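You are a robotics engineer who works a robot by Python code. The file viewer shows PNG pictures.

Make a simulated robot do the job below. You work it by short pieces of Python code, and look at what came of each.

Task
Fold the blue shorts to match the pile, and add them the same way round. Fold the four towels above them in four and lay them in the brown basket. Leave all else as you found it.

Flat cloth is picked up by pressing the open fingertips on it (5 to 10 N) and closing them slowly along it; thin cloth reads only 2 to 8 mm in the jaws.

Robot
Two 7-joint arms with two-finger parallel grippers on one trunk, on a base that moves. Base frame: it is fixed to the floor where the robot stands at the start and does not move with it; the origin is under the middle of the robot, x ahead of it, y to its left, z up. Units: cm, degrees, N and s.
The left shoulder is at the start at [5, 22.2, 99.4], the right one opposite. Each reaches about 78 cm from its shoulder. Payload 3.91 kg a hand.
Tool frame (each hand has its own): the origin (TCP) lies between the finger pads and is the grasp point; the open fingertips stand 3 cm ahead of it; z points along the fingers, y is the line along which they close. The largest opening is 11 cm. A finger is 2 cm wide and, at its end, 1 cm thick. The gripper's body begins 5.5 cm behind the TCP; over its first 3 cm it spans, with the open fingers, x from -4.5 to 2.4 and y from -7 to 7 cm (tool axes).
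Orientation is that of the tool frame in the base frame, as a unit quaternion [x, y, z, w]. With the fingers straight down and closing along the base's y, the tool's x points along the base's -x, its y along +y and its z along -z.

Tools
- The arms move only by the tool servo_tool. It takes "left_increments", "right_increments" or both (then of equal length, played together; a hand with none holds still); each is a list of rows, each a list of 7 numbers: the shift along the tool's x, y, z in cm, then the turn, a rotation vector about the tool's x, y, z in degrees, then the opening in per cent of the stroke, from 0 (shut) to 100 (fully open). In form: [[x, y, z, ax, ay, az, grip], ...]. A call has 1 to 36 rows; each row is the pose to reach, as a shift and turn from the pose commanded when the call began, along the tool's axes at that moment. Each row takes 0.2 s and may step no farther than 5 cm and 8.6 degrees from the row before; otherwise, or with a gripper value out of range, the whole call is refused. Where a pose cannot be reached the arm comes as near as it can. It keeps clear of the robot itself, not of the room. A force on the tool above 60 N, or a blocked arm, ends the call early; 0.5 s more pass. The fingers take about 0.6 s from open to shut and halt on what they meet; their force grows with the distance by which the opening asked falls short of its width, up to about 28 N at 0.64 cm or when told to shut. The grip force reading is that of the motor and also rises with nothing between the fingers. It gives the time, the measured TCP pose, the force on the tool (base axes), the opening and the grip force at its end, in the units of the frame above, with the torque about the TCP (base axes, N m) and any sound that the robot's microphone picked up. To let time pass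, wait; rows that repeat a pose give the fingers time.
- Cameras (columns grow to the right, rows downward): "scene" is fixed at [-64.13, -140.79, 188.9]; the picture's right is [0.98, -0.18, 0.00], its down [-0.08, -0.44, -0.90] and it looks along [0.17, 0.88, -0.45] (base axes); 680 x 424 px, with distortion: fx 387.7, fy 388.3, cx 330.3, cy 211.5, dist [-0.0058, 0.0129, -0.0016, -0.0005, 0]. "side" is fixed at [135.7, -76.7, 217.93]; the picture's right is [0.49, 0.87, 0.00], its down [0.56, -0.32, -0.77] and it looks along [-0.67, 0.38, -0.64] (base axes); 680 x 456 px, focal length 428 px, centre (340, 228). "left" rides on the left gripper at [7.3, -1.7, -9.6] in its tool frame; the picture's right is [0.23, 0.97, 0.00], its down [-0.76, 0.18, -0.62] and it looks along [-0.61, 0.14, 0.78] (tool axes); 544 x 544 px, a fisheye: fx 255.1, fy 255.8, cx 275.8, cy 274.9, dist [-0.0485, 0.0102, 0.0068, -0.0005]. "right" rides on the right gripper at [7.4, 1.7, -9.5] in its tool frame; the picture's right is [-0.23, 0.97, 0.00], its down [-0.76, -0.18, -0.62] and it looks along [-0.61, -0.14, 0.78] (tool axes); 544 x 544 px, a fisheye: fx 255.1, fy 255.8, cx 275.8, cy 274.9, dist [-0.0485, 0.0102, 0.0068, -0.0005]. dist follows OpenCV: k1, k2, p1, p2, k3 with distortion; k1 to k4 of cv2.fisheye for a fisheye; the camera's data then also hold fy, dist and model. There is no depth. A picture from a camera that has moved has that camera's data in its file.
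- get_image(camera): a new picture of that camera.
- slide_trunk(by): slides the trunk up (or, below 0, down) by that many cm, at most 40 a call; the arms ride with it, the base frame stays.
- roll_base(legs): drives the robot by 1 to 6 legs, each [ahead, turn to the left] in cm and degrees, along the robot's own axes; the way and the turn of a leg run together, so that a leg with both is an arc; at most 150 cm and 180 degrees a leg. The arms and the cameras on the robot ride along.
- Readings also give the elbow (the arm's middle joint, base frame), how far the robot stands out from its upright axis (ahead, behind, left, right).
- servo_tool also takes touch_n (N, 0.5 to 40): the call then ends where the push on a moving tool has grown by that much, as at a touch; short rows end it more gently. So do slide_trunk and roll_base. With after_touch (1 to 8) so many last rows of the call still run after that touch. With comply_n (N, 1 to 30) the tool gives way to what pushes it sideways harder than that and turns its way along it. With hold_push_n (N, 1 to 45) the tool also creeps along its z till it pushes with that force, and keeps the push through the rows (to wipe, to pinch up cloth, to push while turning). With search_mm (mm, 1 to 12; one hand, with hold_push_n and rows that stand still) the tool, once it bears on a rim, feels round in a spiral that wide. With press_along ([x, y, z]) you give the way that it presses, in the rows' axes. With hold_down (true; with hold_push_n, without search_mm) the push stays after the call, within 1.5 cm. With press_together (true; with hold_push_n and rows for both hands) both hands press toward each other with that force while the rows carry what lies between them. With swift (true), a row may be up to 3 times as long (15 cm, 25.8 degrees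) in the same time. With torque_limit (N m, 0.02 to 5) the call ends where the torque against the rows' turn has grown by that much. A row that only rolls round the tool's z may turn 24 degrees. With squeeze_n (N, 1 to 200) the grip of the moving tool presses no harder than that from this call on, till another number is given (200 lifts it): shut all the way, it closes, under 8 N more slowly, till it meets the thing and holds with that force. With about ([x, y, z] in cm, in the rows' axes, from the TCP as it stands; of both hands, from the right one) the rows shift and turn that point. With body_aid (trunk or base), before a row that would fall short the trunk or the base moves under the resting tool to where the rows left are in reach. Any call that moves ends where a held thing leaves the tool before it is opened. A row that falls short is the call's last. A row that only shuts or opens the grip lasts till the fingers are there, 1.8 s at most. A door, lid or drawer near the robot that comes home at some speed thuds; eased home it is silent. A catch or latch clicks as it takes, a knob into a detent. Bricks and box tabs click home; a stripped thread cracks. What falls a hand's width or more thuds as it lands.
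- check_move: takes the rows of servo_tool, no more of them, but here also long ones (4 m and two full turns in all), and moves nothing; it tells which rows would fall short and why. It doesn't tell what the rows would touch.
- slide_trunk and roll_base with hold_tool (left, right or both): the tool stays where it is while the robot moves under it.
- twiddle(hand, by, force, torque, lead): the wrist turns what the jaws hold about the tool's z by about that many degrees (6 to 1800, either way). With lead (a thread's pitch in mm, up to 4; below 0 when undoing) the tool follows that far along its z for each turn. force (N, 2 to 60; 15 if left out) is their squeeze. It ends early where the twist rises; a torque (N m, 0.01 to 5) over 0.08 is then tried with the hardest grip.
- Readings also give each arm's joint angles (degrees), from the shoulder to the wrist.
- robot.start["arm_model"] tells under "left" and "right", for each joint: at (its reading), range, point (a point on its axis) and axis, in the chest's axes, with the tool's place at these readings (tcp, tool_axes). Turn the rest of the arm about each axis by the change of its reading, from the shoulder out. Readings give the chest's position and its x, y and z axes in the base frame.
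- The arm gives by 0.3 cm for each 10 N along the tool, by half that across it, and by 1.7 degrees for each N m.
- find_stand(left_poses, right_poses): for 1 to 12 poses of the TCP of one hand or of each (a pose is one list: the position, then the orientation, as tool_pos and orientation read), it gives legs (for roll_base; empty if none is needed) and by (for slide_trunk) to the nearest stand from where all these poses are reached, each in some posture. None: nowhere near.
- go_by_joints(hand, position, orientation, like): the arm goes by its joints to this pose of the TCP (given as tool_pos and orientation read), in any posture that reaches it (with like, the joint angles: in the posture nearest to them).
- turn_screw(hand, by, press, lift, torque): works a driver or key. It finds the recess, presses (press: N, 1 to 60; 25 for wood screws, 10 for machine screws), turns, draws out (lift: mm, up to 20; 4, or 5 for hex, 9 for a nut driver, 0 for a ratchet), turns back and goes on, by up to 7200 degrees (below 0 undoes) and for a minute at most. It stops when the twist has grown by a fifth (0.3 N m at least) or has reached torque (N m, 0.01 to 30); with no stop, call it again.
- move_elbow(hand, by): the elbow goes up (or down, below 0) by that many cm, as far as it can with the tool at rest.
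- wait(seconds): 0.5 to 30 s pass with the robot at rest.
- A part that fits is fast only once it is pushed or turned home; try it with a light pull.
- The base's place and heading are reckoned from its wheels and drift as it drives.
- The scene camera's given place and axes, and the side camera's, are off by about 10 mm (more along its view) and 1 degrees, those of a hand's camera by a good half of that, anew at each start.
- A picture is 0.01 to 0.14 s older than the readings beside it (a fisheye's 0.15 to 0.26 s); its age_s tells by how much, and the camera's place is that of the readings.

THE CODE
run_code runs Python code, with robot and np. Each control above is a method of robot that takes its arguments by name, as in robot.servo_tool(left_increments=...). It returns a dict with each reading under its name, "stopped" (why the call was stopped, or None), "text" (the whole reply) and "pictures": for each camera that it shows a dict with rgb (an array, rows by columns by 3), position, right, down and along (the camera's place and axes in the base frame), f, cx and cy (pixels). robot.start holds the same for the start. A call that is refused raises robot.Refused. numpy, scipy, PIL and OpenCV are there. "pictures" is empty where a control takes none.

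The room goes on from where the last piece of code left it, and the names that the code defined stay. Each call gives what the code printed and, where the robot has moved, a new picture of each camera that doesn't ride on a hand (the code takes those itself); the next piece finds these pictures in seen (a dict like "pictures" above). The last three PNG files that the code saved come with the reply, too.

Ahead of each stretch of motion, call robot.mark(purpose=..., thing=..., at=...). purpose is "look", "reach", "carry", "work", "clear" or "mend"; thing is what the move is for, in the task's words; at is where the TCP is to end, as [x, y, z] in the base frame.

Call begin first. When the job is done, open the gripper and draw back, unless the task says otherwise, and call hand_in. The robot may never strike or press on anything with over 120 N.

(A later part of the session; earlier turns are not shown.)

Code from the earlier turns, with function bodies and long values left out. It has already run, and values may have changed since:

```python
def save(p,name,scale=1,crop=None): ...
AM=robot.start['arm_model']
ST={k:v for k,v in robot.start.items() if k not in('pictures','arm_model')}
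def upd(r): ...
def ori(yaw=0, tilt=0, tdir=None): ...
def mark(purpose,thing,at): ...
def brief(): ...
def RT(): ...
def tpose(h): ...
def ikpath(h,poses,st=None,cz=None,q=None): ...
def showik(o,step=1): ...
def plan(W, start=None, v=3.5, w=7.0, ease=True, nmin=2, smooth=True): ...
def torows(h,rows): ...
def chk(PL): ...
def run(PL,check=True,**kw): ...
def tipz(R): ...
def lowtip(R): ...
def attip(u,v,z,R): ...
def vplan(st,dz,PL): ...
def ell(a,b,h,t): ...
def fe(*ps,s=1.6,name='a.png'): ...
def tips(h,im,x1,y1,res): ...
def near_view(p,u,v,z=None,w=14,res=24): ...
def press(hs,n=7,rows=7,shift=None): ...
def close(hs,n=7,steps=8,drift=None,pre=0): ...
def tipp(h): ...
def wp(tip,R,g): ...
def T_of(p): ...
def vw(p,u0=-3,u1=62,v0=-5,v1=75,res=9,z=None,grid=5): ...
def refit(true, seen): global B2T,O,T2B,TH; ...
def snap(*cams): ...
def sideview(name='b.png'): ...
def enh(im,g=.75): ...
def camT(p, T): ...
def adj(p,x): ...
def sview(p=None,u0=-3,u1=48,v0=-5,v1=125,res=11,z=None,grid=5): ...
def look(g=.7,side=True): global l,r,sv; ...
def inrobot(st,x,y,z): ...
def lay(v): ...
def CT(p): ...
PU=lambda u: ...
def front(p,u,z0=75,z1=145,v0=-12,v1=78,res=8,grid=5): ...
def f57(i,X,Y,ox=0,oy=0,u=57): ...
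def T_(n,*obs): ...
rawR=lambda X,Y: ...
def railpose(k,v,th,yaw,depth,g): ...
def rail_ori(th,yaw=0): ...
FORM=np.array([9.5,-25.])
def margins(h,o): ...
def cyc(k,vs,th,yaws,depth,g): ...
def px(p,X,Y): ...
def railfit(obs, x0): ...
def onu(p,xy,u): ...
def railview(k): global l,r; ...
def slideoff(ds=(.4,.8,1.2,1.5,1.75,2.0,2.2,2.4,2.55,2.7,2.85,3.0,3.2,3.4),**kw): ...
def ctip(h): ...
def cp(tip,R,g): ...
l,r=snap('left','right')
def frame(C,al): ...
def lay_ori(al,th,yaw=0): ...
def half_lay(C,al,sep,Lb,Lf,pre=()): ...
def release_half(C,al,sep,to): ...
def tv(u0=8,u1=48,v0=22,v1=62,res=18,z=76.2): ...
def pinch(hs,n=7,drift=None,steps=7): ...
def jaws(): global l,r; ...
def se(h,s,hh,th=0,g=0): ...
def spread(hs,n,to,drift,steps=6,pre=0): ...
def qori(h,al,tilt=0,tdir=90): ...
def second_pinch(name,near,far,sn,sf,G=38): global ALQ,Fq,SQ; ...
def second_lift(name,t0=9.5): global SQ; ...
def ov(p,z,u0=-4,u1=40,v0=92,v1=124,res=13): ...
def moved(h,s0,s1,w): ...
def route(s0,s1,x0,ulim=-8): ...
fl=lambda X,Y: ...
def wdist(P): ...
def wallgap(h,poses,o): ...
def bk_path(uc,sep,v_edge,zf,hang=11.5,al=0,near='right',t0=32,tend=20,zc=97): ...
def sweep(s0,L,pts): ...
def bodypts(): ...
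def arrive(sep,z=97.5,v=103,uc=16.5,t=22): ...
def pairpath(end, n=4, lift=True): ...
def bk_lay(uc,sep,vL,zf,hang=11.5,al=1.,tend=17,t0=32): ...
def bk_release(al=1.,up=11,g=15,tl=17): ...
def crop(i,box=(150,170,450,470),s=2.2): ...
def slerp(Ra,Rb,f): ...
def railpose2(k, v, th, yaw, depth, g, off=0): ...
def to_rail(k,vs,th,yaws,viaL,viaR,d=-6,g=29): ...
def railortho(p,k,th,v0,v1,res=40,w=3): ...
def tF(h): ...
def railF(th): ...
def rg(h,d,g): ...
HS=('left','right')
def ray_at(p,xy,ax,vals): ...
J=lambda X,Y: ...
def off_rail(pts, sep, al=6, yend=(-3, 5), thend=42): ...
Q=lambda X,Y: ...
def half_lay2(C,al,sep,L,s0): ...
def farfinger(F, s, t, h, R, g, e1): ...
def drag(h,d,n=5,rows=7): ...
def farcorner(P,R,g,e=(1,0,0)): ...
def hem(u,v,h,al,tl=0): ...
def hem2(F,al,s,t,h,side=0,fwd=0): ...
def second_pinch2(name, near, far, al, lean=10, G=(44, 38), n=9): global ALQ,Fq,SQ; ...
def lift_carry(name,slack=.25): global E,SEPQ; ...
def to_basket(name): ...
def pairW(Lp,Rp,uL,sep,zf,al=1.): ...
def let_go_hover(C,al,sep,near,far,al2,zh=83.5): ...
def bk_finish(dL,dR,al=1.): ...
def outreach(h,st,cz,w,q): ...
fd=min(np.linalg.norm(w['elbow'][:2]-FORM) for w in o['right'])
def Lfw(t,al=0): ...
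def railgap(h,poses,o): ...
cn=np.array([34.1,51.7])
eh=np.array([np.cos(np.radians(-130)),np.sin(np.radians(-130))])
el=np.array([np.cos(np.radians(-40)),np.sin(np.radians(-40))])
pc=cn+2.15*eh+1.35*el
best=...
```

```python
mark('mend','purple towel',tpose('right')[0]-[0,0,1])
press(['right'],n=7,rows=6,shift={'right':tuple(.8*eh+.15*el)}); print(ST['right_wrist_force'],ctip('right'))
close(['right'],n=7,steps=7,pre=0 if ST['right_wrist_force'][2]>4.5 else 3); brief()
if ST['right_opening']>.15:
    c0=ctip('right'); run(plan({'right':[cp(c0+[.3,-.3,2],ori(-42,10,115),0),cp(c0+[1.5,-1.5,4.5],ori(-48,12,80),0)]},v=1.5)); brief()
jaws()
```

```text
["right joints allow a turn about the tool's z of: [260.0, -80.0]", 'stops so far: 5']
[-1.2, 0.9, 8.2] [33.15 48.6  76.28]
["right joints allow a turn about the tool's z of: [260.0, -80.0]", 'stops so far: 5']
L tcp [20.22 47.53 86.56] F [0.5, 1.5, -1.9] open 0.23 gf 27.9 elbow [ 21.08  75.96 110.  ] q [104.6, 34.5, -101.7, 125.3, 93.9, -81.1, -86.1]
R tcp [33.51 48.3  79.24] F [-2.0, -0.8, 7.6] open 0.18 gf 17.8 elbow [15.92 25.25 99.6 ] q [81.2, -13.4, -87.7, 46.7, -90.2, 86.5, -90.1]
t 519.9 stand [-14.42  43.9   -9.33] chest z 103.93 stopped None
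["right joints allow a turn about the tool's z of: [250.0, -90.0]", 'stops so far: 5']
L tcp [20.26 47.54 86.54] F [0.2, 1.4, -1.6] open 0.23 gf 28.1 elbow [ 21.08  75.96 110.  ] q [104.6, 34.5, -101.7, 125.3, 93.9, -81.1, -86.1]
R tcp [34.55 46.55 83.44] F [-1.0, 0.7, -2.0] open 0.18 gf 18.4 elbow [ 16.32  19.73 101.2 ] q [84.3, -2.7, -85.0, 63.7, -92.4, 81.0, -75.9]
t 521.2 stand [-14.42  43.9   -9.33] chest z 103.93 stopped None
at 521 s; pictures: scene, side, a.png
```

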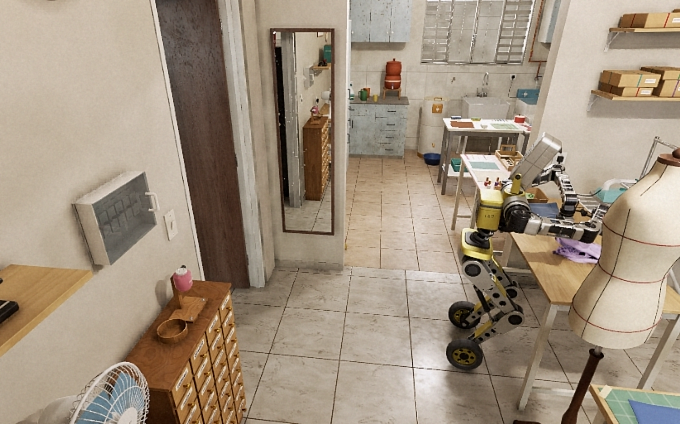

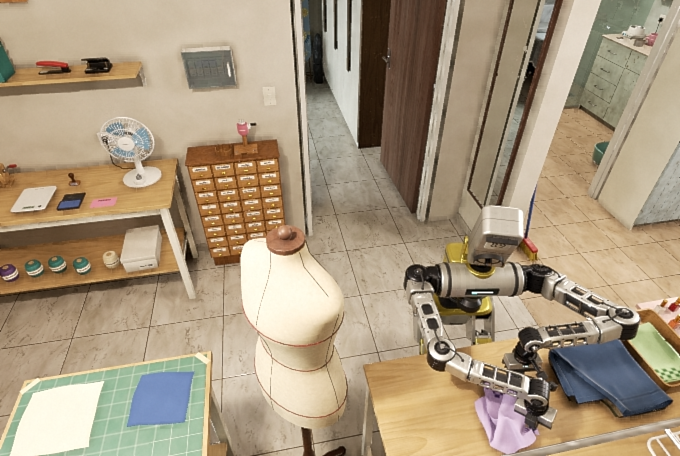

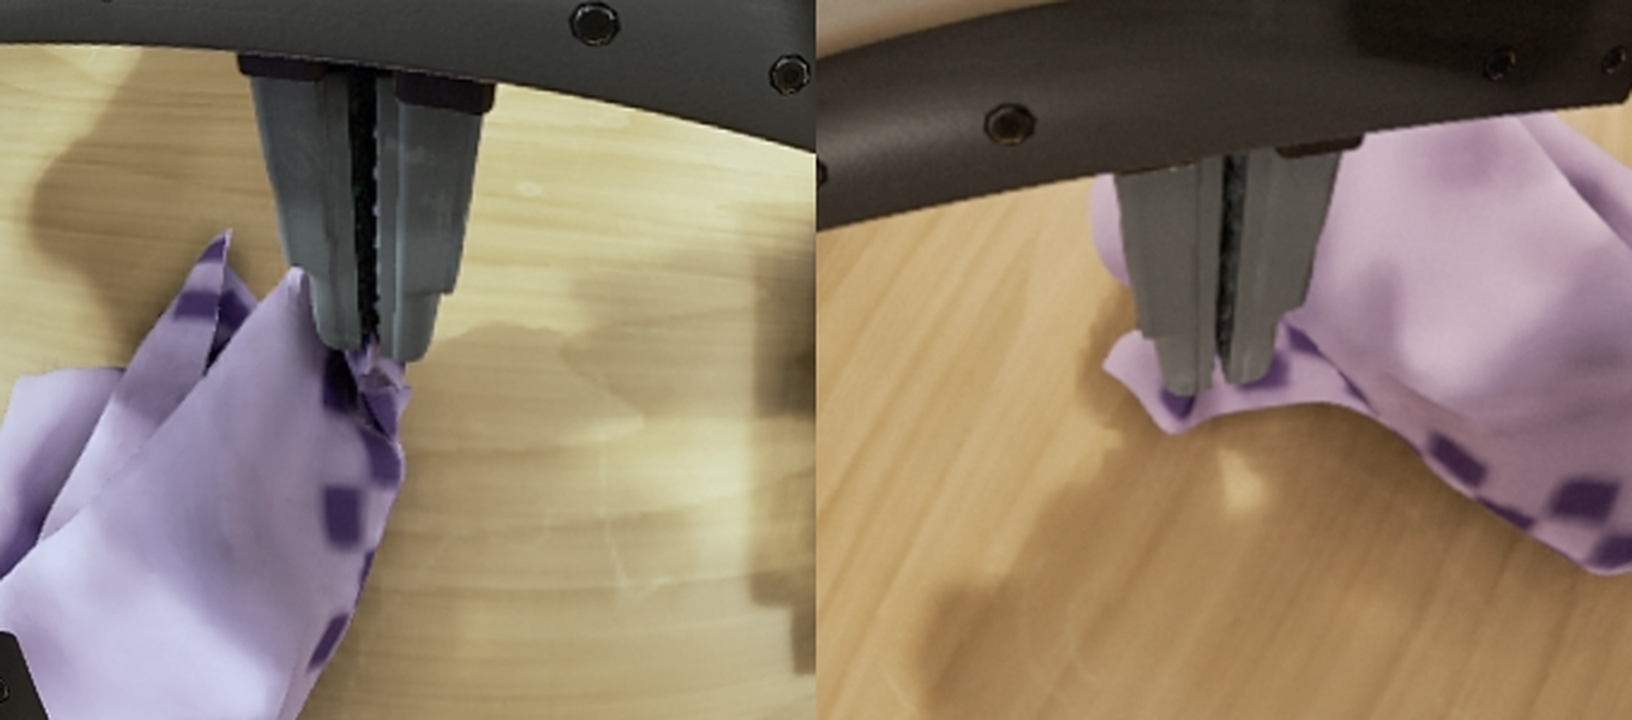

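```python
SP=19.7; VC=40.5; ALS=0
def hp(u,z,t,sp=None,v=None,g=0,al=None,toe=0):
    sp=SP if sp is None else sp; v=VC if v is None else v; al=ALS if al is None else al; F=frame((u,v),al)
    return {h:cp(F(0,sg*sp/2,z-75.9),ori(al-180-sg*toe,t,al-sg*toe),g) for h,sg in(('left',1),('right',-1))}
cR=ctip('right'); cL=ctip('left'); RR0=tpose('right')[1]; RL0=tpose('left')[1]
E1=hp(36,105,52)
W={'left':[cp((22,50,87),Lfw(10,-5),0),cp((26,51.5,93),Lfw(22,-3),0),cp((31.5,51,99.5),Lfw(38,0),0),E1['left']],
   'right':[cp((37,43,86),ori(-80,14,30),0),cp((38,37.5,92.5),ori(-120,24,8),0),cp((37,32.8,99.5),ori(-155,38,0),0),E1['right']]}
PL=plan(W,v=2.6,w=7); c=chk(PL); o={h:ikpath(h,PL[h]) for h in PL}
sep=[np.linalg.norm((a[0]+a[1].apply([0,0,3]))-(b[0]+b[1].apply([0,0,3]))) for a,b in zip(PL['left'],PL['right'])]
print(len(PL['left']),c[:300],[margins(h,o[h]) for h in PL],np.round(sep,1))
qe={h:o[h][-1]['q'] for h in o}
for cz in(104,109,114):
    print('cz',cz)
    for u,z in((42,119),(42,110),(32,108),(25,101),(21,97),(21,94),(28,92),(35,86),(41,78)):
        s=''
        for t in(10,20,30,45,60):
            e=hp(u,z,t); m=[]
            for h in HS:
                k_=ikpath(h,[e[h]],cz=cz,q=qe[h])[0]; rg_=np.array(AM[h]['range']); m.append(-9 if k_['err']>.2 else np.minimum(k_['q']-rg_[:,0],rg_[:,1]-k_['q']).min())
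                if h=='right': fd=np.linalg.norm(k_['elbow'][:2]-FORM)
            s+='  t%d:%3.0f/%3.0f f%2.0f'%(t,m[0],m[1],fd)
        print((u,z),s)
```

```text
21 ok ['err 0.0 minmargin 14 (j4 @7) form 102.0', 'err 0.0 minmargin 21 (j2 @0) form 29.4'] [14.7 15.2 15.7 16.1 16.5 16.8 17.2 17.5 17.9 18.2 18.4 18.6 18.6 18.7 18.8 19.  19.1 19.3 19.4 19.6 19.7]
cz 104
(42, 119)   t10: -9/ -9 f49  t20:  6/ -9 f48  t30: 13/ 13 f44  t45: 22/ 21 f37  t60: 28/ 28 f34
(42, 110)   t10:  8/ -9 f50  t20: 15/ 11 f42  t30: 21/ 17 f38  t45: 28/ 25 f34  t60: 31/ 32 f31
(32, 108)   t10: 10/  2 f36  t20: 14/  5 f34  t30: 18/ 10 f32  t45: 21/ 16 f30  t60: 14/ 20 f28
(25, 101)   t10: 17/  4 f31  t20: 19/  7 f30  t30: 16/ 10 f29  t45:  6/ 12 f28  t60: -9/  2 f27
(21, 97)   t10: 20/  6 f30  t20: 13/  9 f29  t30:  6/ 10 f28  t45: -9/  1 f28  t60: -9/ -9 f31
(21, 94)   t10: 17/  9 f29  t20: 10/ 11 f28  t30:  3/ 10 f28  t45: -9/ -9 f28  t60: -9/ -9 f31
(28, 92)   t10: 26/ 13 f31  t20: 21/ 16 f29  t30: 13/ 19 f28  t45:  4/ 12 f27  t60: -9/  4 f27
(35, 86)   t10: 33/ 21 f33  t20: 33/ 26 f31  t30: 25/ 30 f30  t45: 16/ 24 f28  t60: 11/  1 f28
(41, 78)   t10: 41/ 31 f38  t20: 38/ 37 f35  t30: 35/ 37 f33  t45: 30/ 16 f31  t60: 24/  0 f35
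cz 109
(42, 119)   t10:  4/ -9 f47  t20: 11/  9 f45  t30: 18/ 15 f40  t45: 25/ 23 f35  t60: 30/ 30 f32
(42, 110)   t10: 14/  8 f44  t20: 20/ 14 f39  t30: 26/ 20 f36  t45: 31/ 28 f33  t60: 28/ 30 f30
(32, 108)   t10: 15/  4 f35  t20: 19/  9 f33  t30: 22/ 14 f31  t45: 19/ 19 f29  t60:  8/ 16 f28
(25, 101)   t10: 22/  8 f30  t20: 18/ 11 f29  t30: 11/ 14 f28  t45:  1/  8 f27  t60: -9/ -9 f28
(21, 97)   t10: 15/ 11 f29  t20:  8/ 13 f28  t30:  2/  9 f27  t45: -9/ -9 f28  t60: -9/ -9 f32
(21, 94)   t10: 13/ 13 f28  t20:  6/ 15 f28  t30:  0/  7 f27  t45: -9/ -9 f28  t60: -9/ -9 f32
(28, 92)   t10: 26/ 17 f30  t20: 18/ 21 f29  t30: 11/ 21 f28  t45:  3/ 12 f27  t60: -9/  1 f27
(35, 86)   t10: 38/ 26 f33  t20: 33/ 31 f31  t30: 26/ 34 f30  t45: 18/ 16 f28  t60: 15/  0 f32
(41, 78)   t10: 39/ 34 f38  t20: 36/ 40 f35  t30: 32/ 32 f33  t45: 27/ 10 f31  t60: 22/ -9 f40
cz 114
(42, 119)   t10:  9/  7 f49  t20: 16/ 12 f41  t30: 22/ 17 f38  t45: 29/ 25 f34  t60: 31/ 32 f31
(42, 110)   t10: 19/ 12 f42  t20: 25/ 18 f38  t30: 30/ 24 f35  t45: 34/ 31 f32  t60: 25/ 24 f30
(32, 108)   t10: 20/  9 f34  t20: 24/ 13 f32  t30: 25/ 17 f30  t45: 14/ 22 f28  t60:  5/ 13 f27
(25, 101)   t10: 22/ 13 f30  t20: 15/ 16 f28  t30:  8/ 16 f28  t45: -9/  6 f27  t60: -9/ -9 f28
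(21, 97)   t10: 13/ 15 f28  t20:  6/ 14 f27  t30: -9/  7 f27  t45: -9/ -9 f28  t60: -9/ -9 f31
(21, 94)   t10: 12/ 18 f28  t20:  5/ 14 f27  t30:  0/  7 f27  t45: -9/ -9 f28  t60: -9/ -9 f34
(28, 92)   t10: 26/ 22 f30  t20: 18/ 25 f29  t30: 12/ 21 f28  t45:  5/ 13 f27  t60:  3/  0 f33
(35, 86)   t10: 39/ 31 f33  t20: 35/ 36 f31  t30: 28/ 31 f30  t45: 22/  9 f29  t60: 20/  0 f40
(41, 78)   t10: 37/ 32 f39  t20: 33/ 38 f36  t30: 30/ 28 f34  t45: 25/  4 f32  t60: 20/ -9 f42
at 521 s; pictures: scene, side
```

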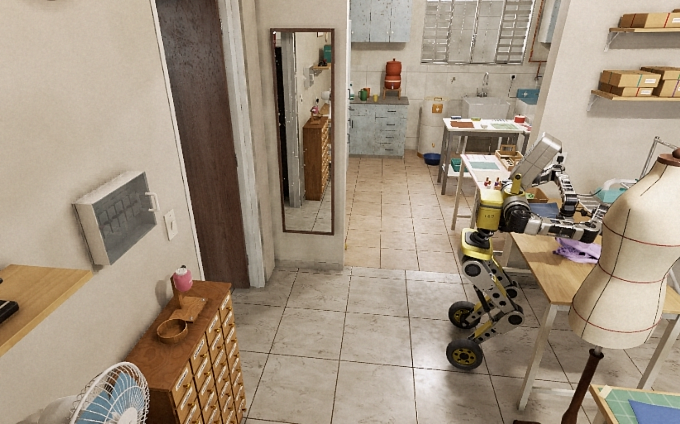

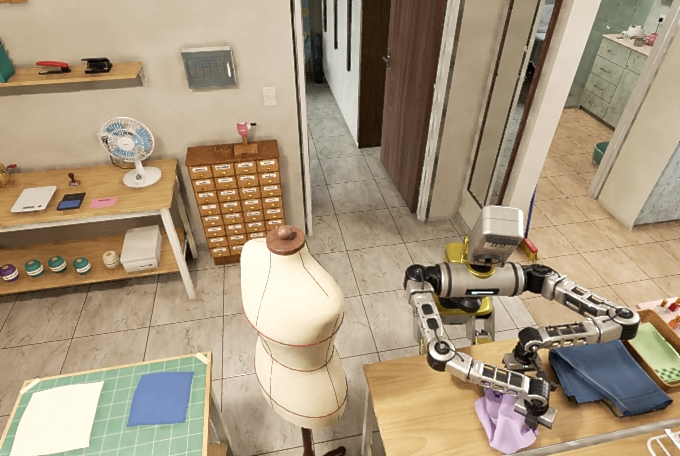

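```python
E1=hp(36.5,105,40); E2=hp(39.5,116.5,45)
W={'left':[cp((22,50,87),Lfw(10,-5),0),cp((26,51.5,93),Lfw(20,-3),0),cp((31.5,51,99.5),Lfw(32,0),0),E1['left'],E2['left']],
   'right':[cp((37,43,86),ori(-80,14,30),0),cp((38,37.5,92.5),ori(-120,22,8),0),cp((37,32.8,99.5),ori(-155,32,0),0),E1['right'],E2['right']]}
PL=plan(W,v=2.4,w=7); c=chk(PL); print(len(PL['left']),c[:300])
if c=='ok':
    mark('mend','purple towel',PL['left'][-1][0]+[0,0,5]); r_=run(PL)
    if not r_['stopped']: upd(robot.slide_trunk(by=5))
    brief(); look(side=True)
```

```text
28 ok
["left joints allow a turn about the tool's z of: [50.0, -290.0]", "right joints allow a turn about the tool's z of: [130.0, -220.0]", 'stops so far: 5']
L tcp [ 37.4   50.4  123.55] F [-1.2, 0.1, -1.6] open 0.23 gf 28.2 elbow [ 15.58  75.88 126.4 ] q [132.3, 32.3, -91.2, 91.7, 84.6, -93.6, -113.7]
R tcp [ 37.36  30.56 123.44] F [0.5, 2.0, -1.6] open 0.18 gf 17.4 elbow [ 11.14   9.83 121.4 ] q [114.3, 17.5, -68.3, 79.5, -108.4, 95.2, 50.1]
t 528.5 stand [-14.42  43.9   -9.33] chest z 108.85 stopped None
at 529 s; pictures: scene, side, a.png, b.png
```

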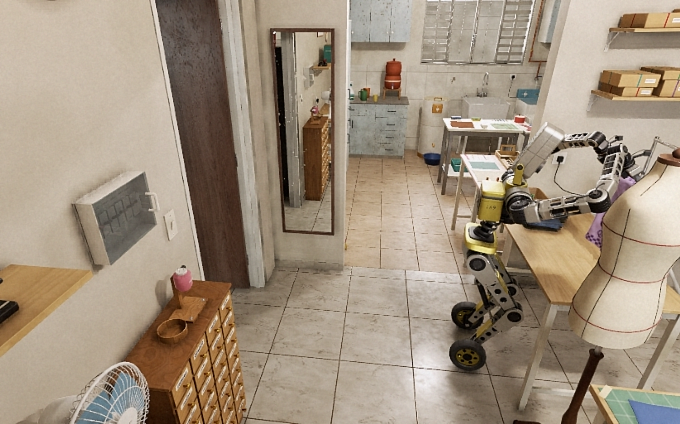

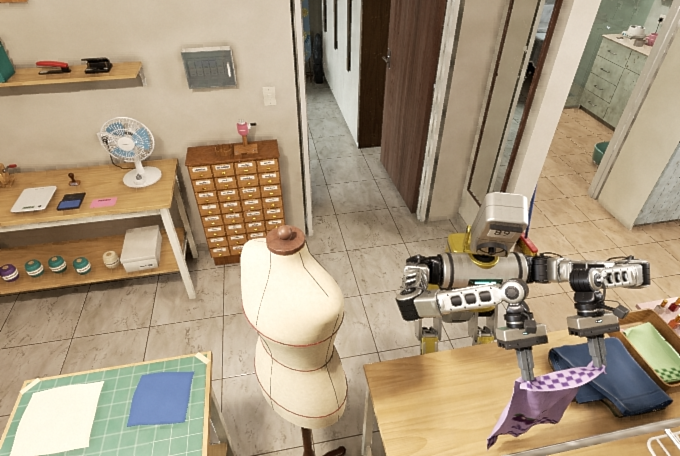

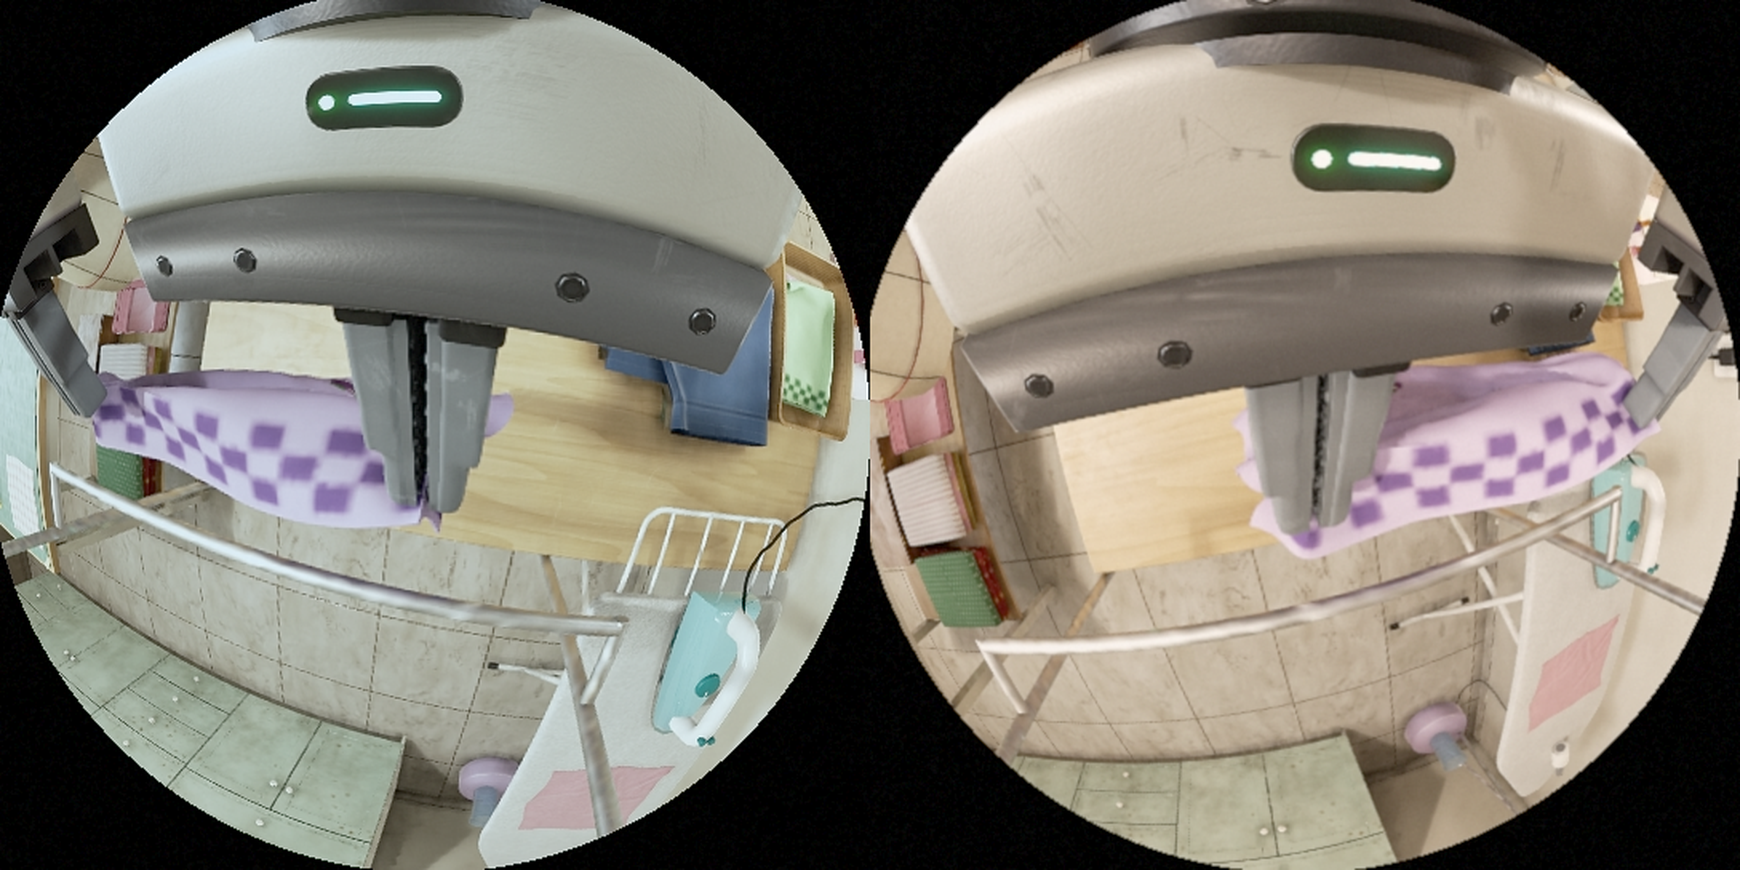

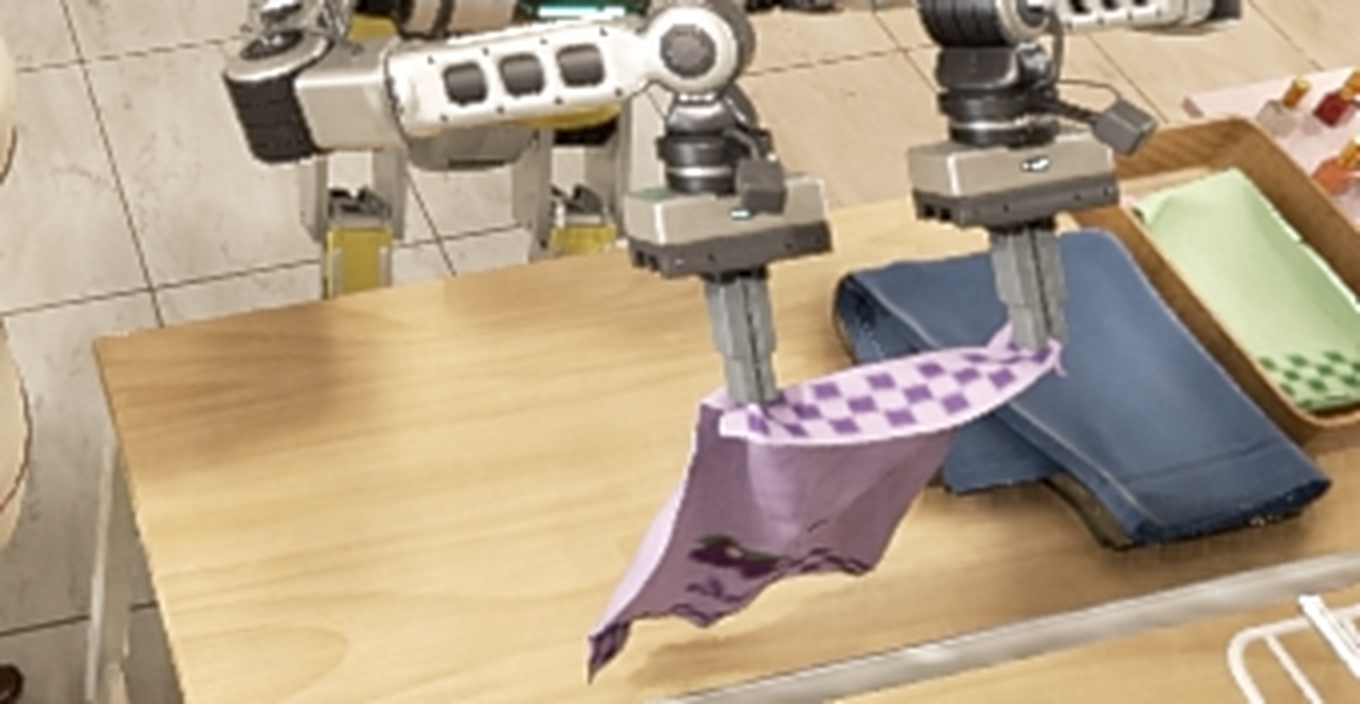

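```python
SP=20.4
pts=[(44.5,121.3,42),(44,118.3,40),(37.5,113.2,33),(29.5,105.8,22),(23,99.3,13),(20.5,96.3,10)]
W={h:[hp(*p)[h] for p in pts] for h in HS}
PL=plan(W,v=2.4,w=6); c=chk(PL); o={h:ikpath(h,PL[h]) for h in PL}; print(len(PL['left']),c[:300],[margins(h,o[h]) for h in PL],[railgap(h,PL[h],o[h]) for h in PL])
if c=='ok':
    mark('work','purple towel',PL['left'][-1][0]); run(PL); brief(); look(side=False)
    save(np.hstack([vw(l,12,50,22,60,23,z=76.05),vw(r,12,50,22,60,23,z=76.05)]),'b.png')
```

```text
18 ok ['err 0.0 minmargin 14 (j4 @17) form 99.1', 'err 0.0 minmargin 10 (j6 @13) form 28.2'] [18.4, 18.4]
["left joints allow a turn about the tool's z of: [90.0, -260.0]", "right joints allow a turn about the tool's z of: [90.0, -250.0]", 'stops so far: 5']
L tcp [19.98 50.67 99.23] F [0.4, -0.1, -0.2] open 0.23 gf 28.0 elbow [ 18.28  79.4  118.5 ] q [114.7, 41.4, -94.5, 130.1, 101.7, -88.8, -82.7]
R tcp [19.94 30.28 99.3 ] F [-0.5, 2.8, -1.4] open 0.18 gf 17.9 elbow [  9.72   2.72 113.  ] q [98.5, 32.6, -79.8, 120.2, -86.1, 97.3, 78.2]
t 534.0 stand [-14.42  43.9   -9.33] chest z 108.79 stopped None
at 534 s; pictures: scene, side, a.png, b.png
```

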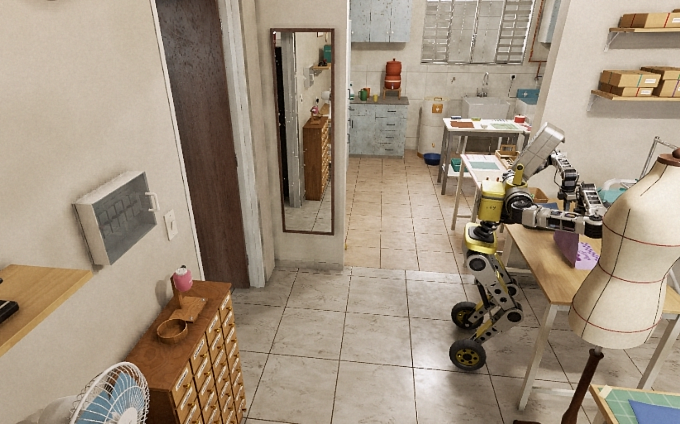

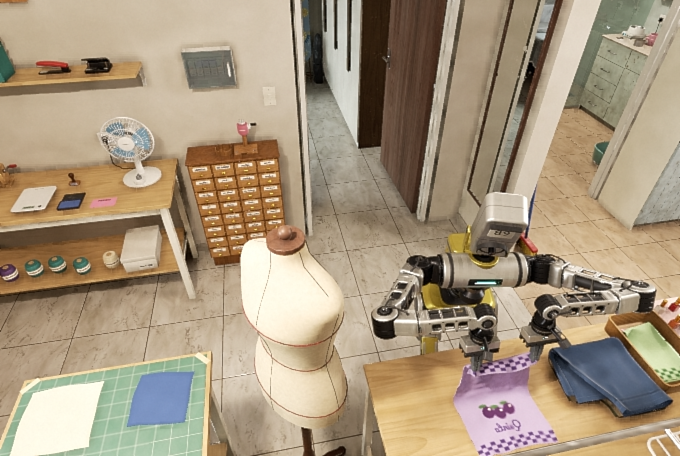

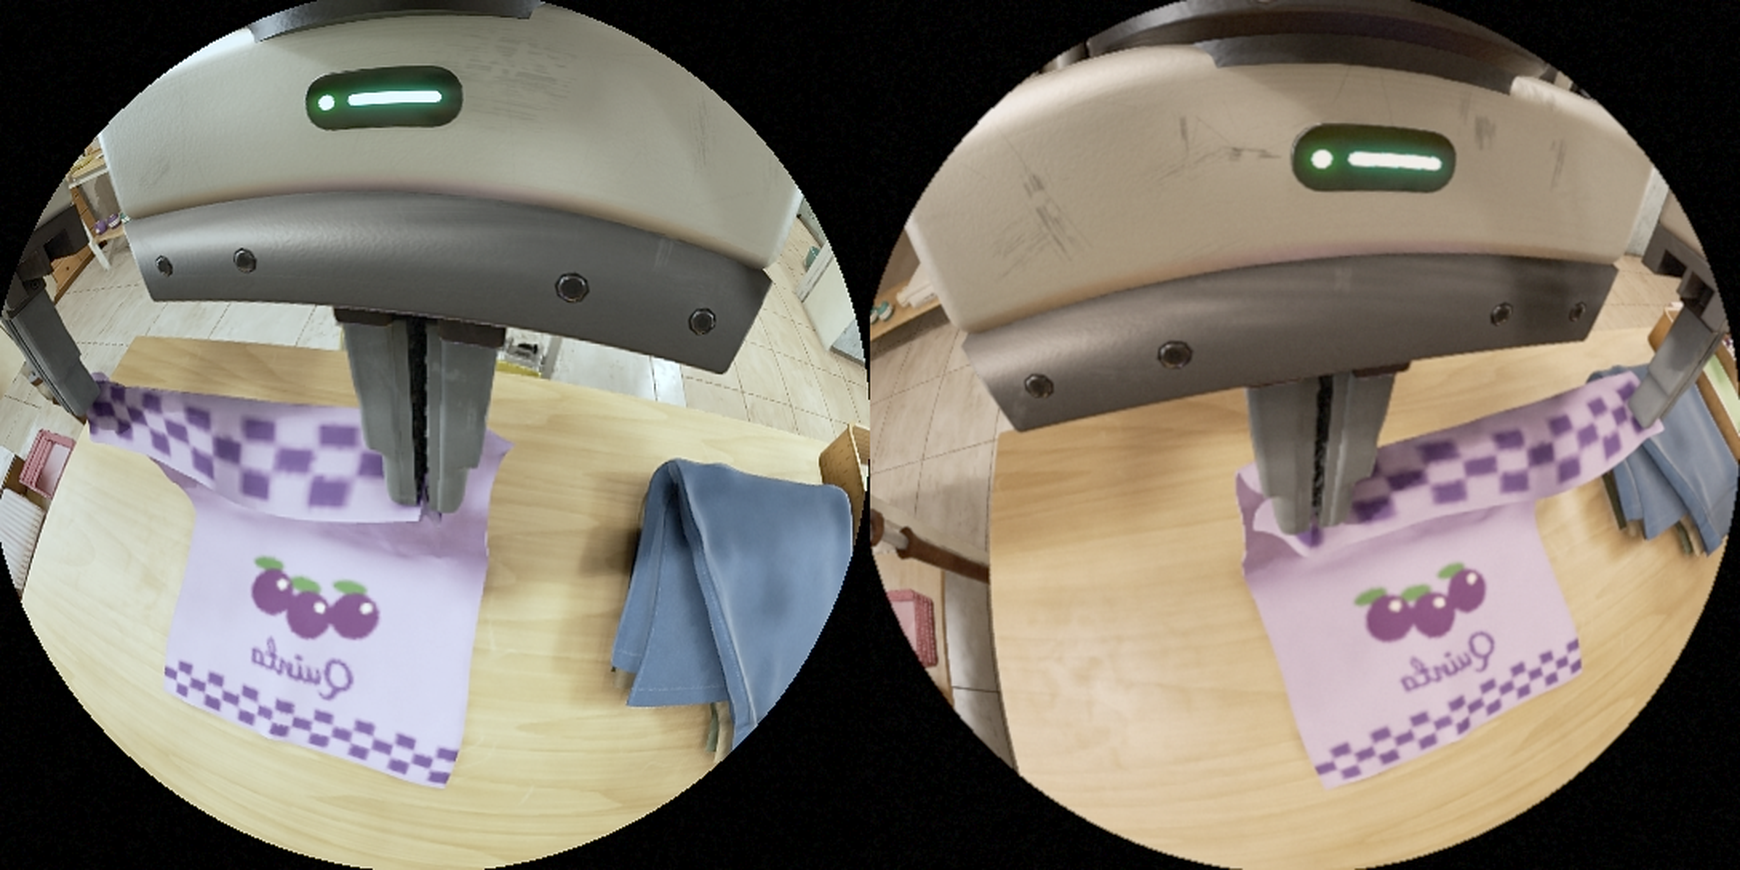

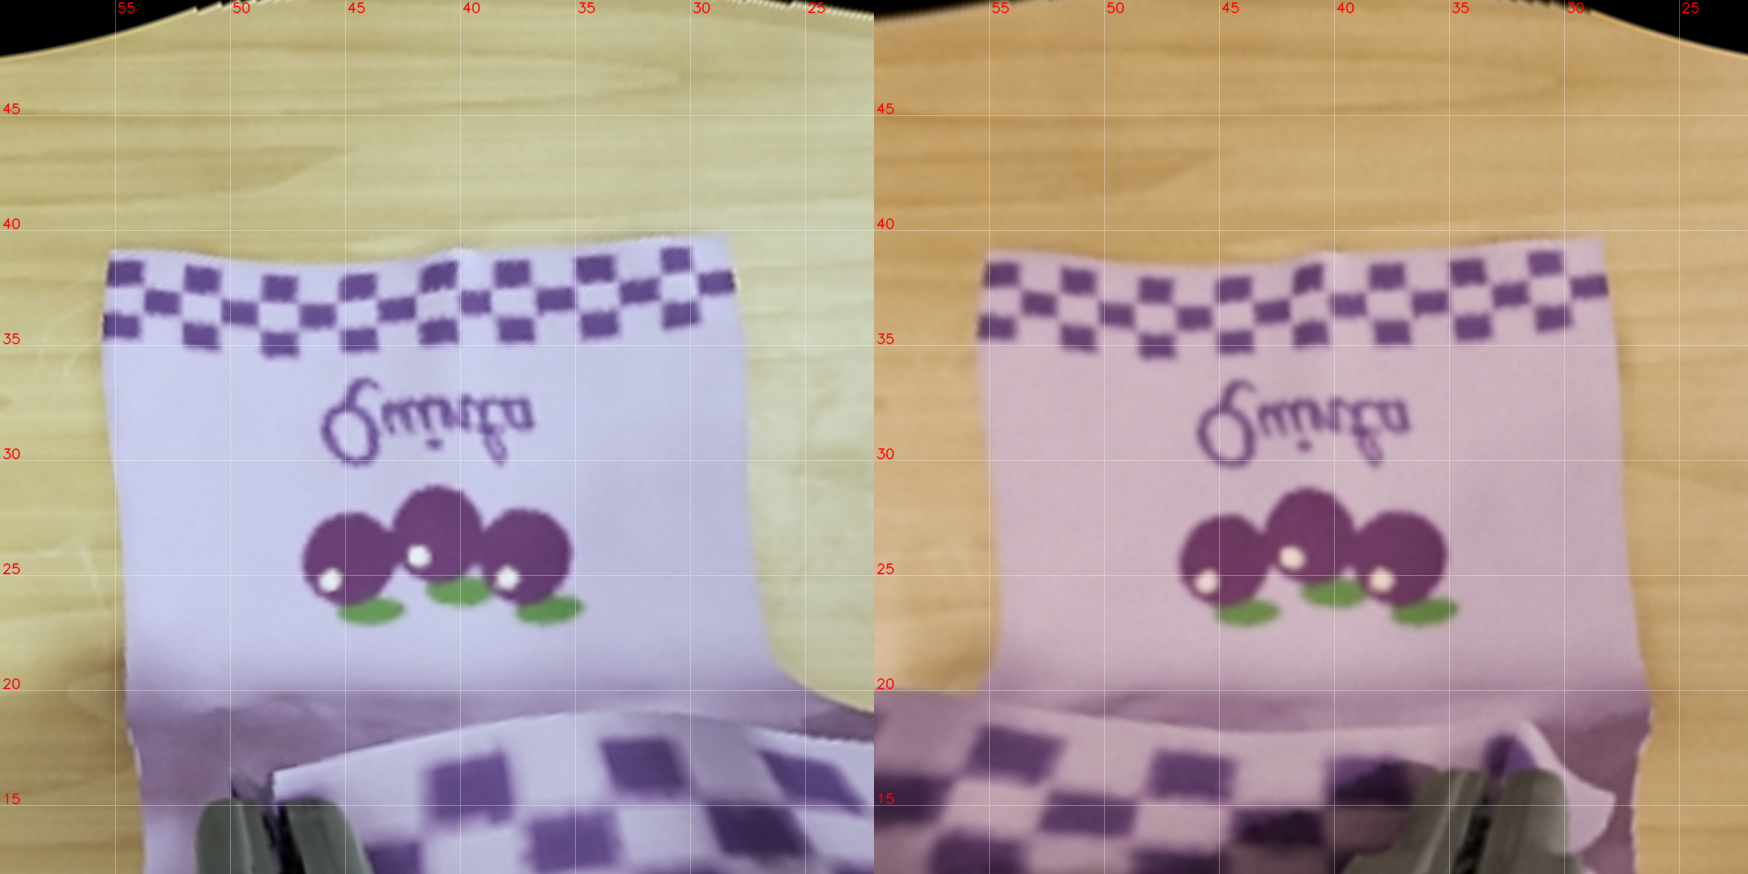

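```python
pts=[(20.3,93.6,10,40.6,.5),(25,92.3,11,40.9,1),(31,88.3,12,41.3,1.5),(35,82.8,13,41.6,1.5),(36.4,77.9,13,41.75,1.5)]
W={h:[hp(u,z,t,v=v,al=a)[h] for u,z,t,v,a in pts] for h in HS}
PL=plan(W,v=2.0,w=6); c=chk(PL); print(len(PL['left']),c[:300])
if c=='ok':
    mark('work','purple towel',PL['left'][-1][0]); run(PL); brief(); look(side=True)
    save(np.hstack([vw(l,12,44,22,60,23,z=76.1),vw(r,12,44,22,60,23,z=76.1)]),'c.png')
```

```text
15 ok
["left joints allow a turn about the tool's z of: [70.0, -280.0]", "right joints allow a turn about the tool's z of: [120.0, -230.0]", 'stops so far: 5']
L tcp [35.5  51.85 80.84] F [-0.1, -0.3, -0.7] open 0.23 gf 28.6 elbow [ 21.22  77.25 108.8 ] q [91.4, 37.3, -109.9, 100.3, 74.3, -67.7, -101.2]
R tcp [36.1  31.6  80.87] F [-0.7, 0.8, -0.7] open 0.18 gf 18.1 elbow [ 13.56   9.4  103.4 ] q [79.4, 17.8, -92.7, 80.7, -109.7, 74.5, 54.7]
t 537.7 stand [-14.42  43.9   -9.33] chest z 108.85 stopped None
at 538 s; pictures: scene, side, a.png, b.png, c.png
```

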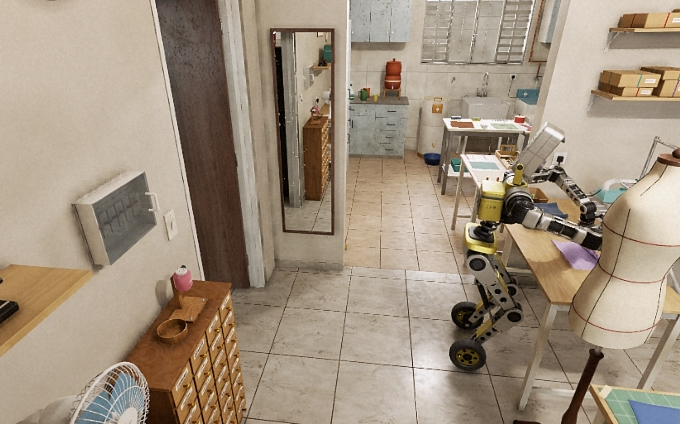

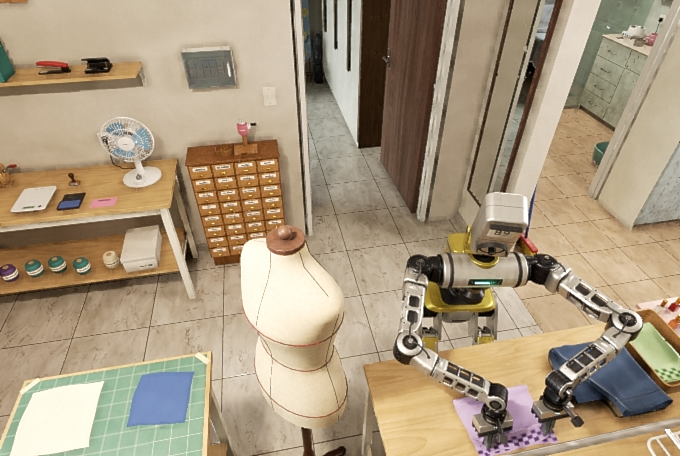

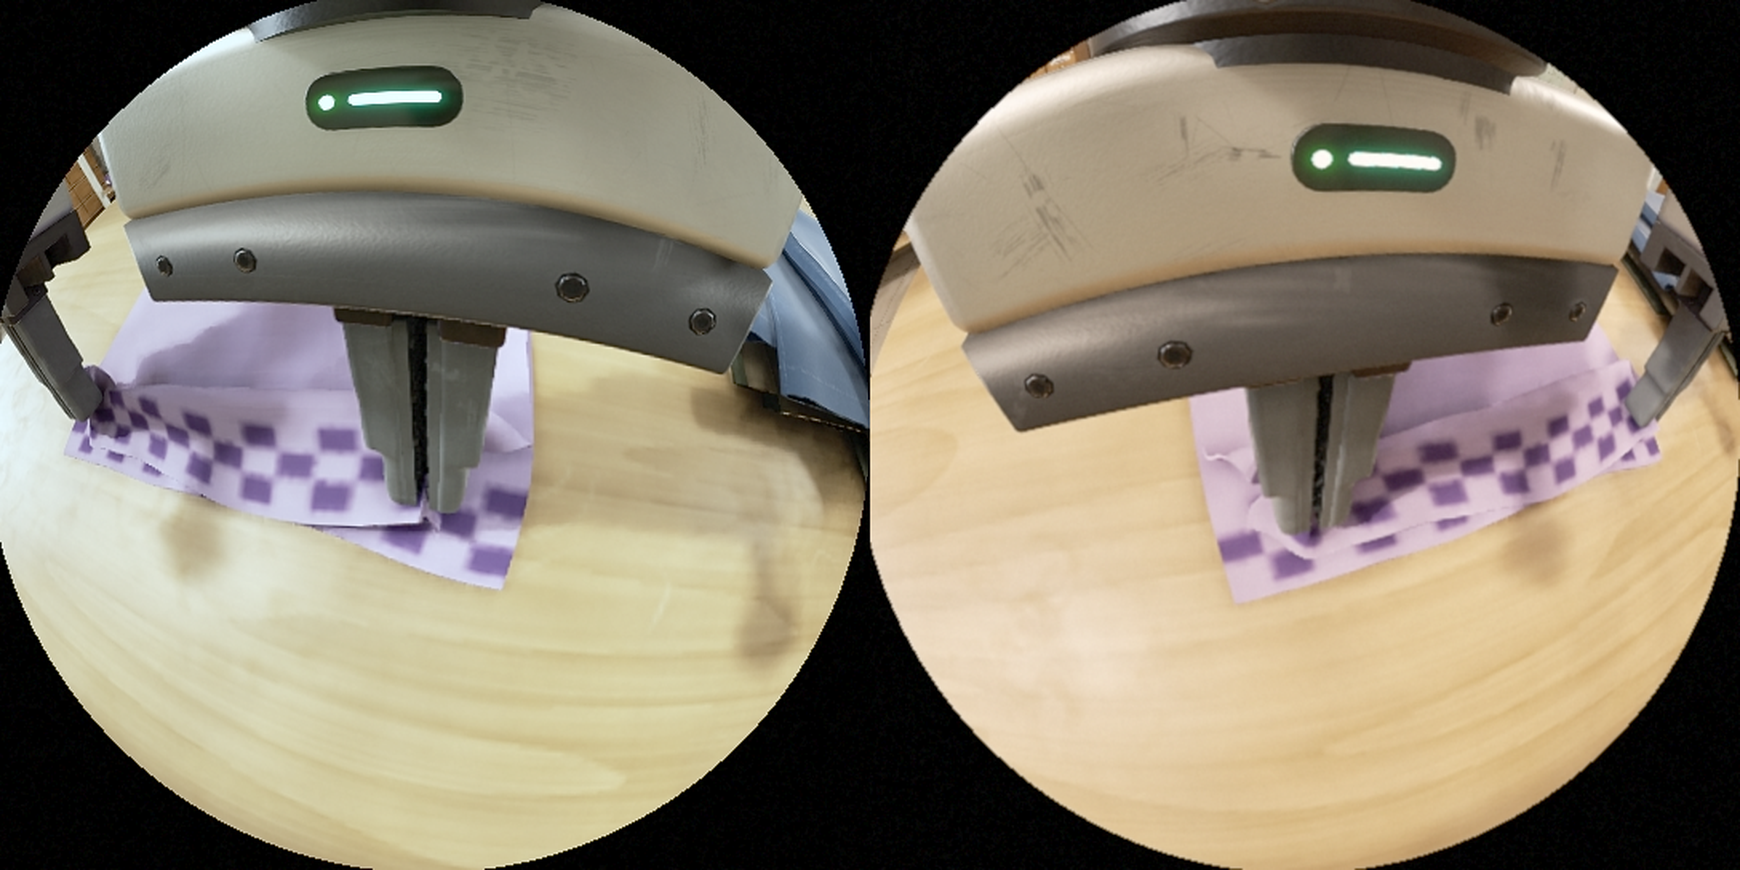

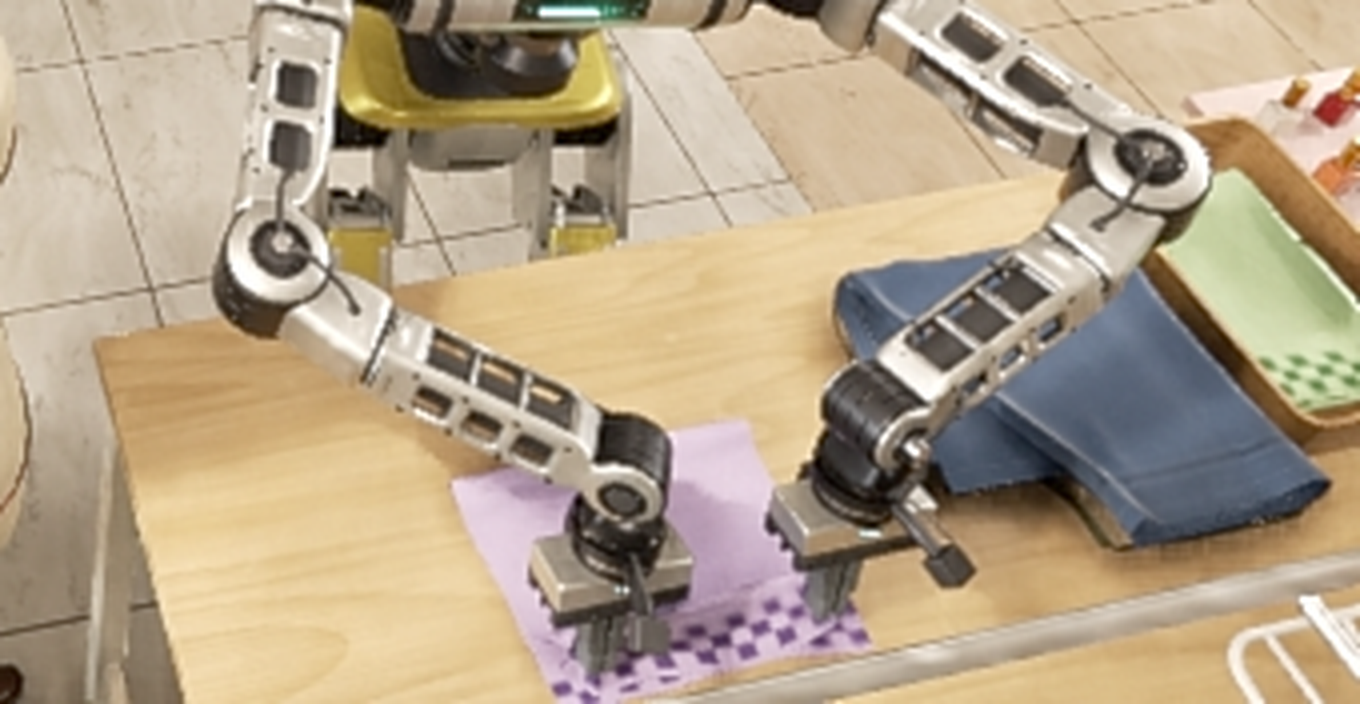

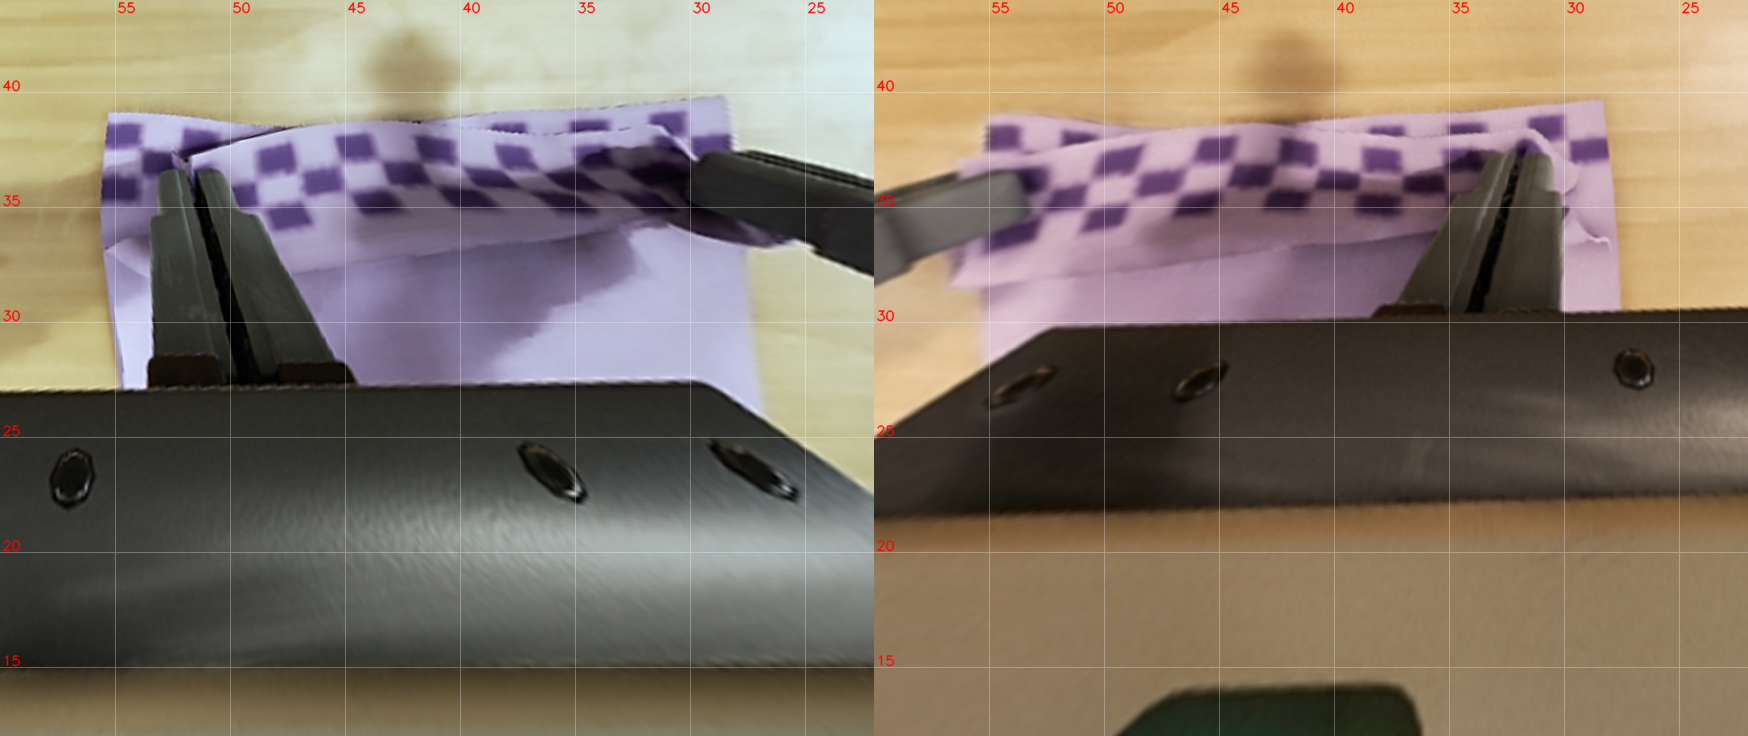

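```python
sv=snap('side'); save(sview(sv,8,44,20,62,26,z=76.3),'a.png')
save(np.hstack([enh(l['rgb'][::-1,::-1],.9)[170:380,30:350],enh(r['rgb'][::-1,::-1],.9)[190:400,180:500]]),'b.png',2.8)
```

```text
at 538 s; pictures: a.png, b.png
```

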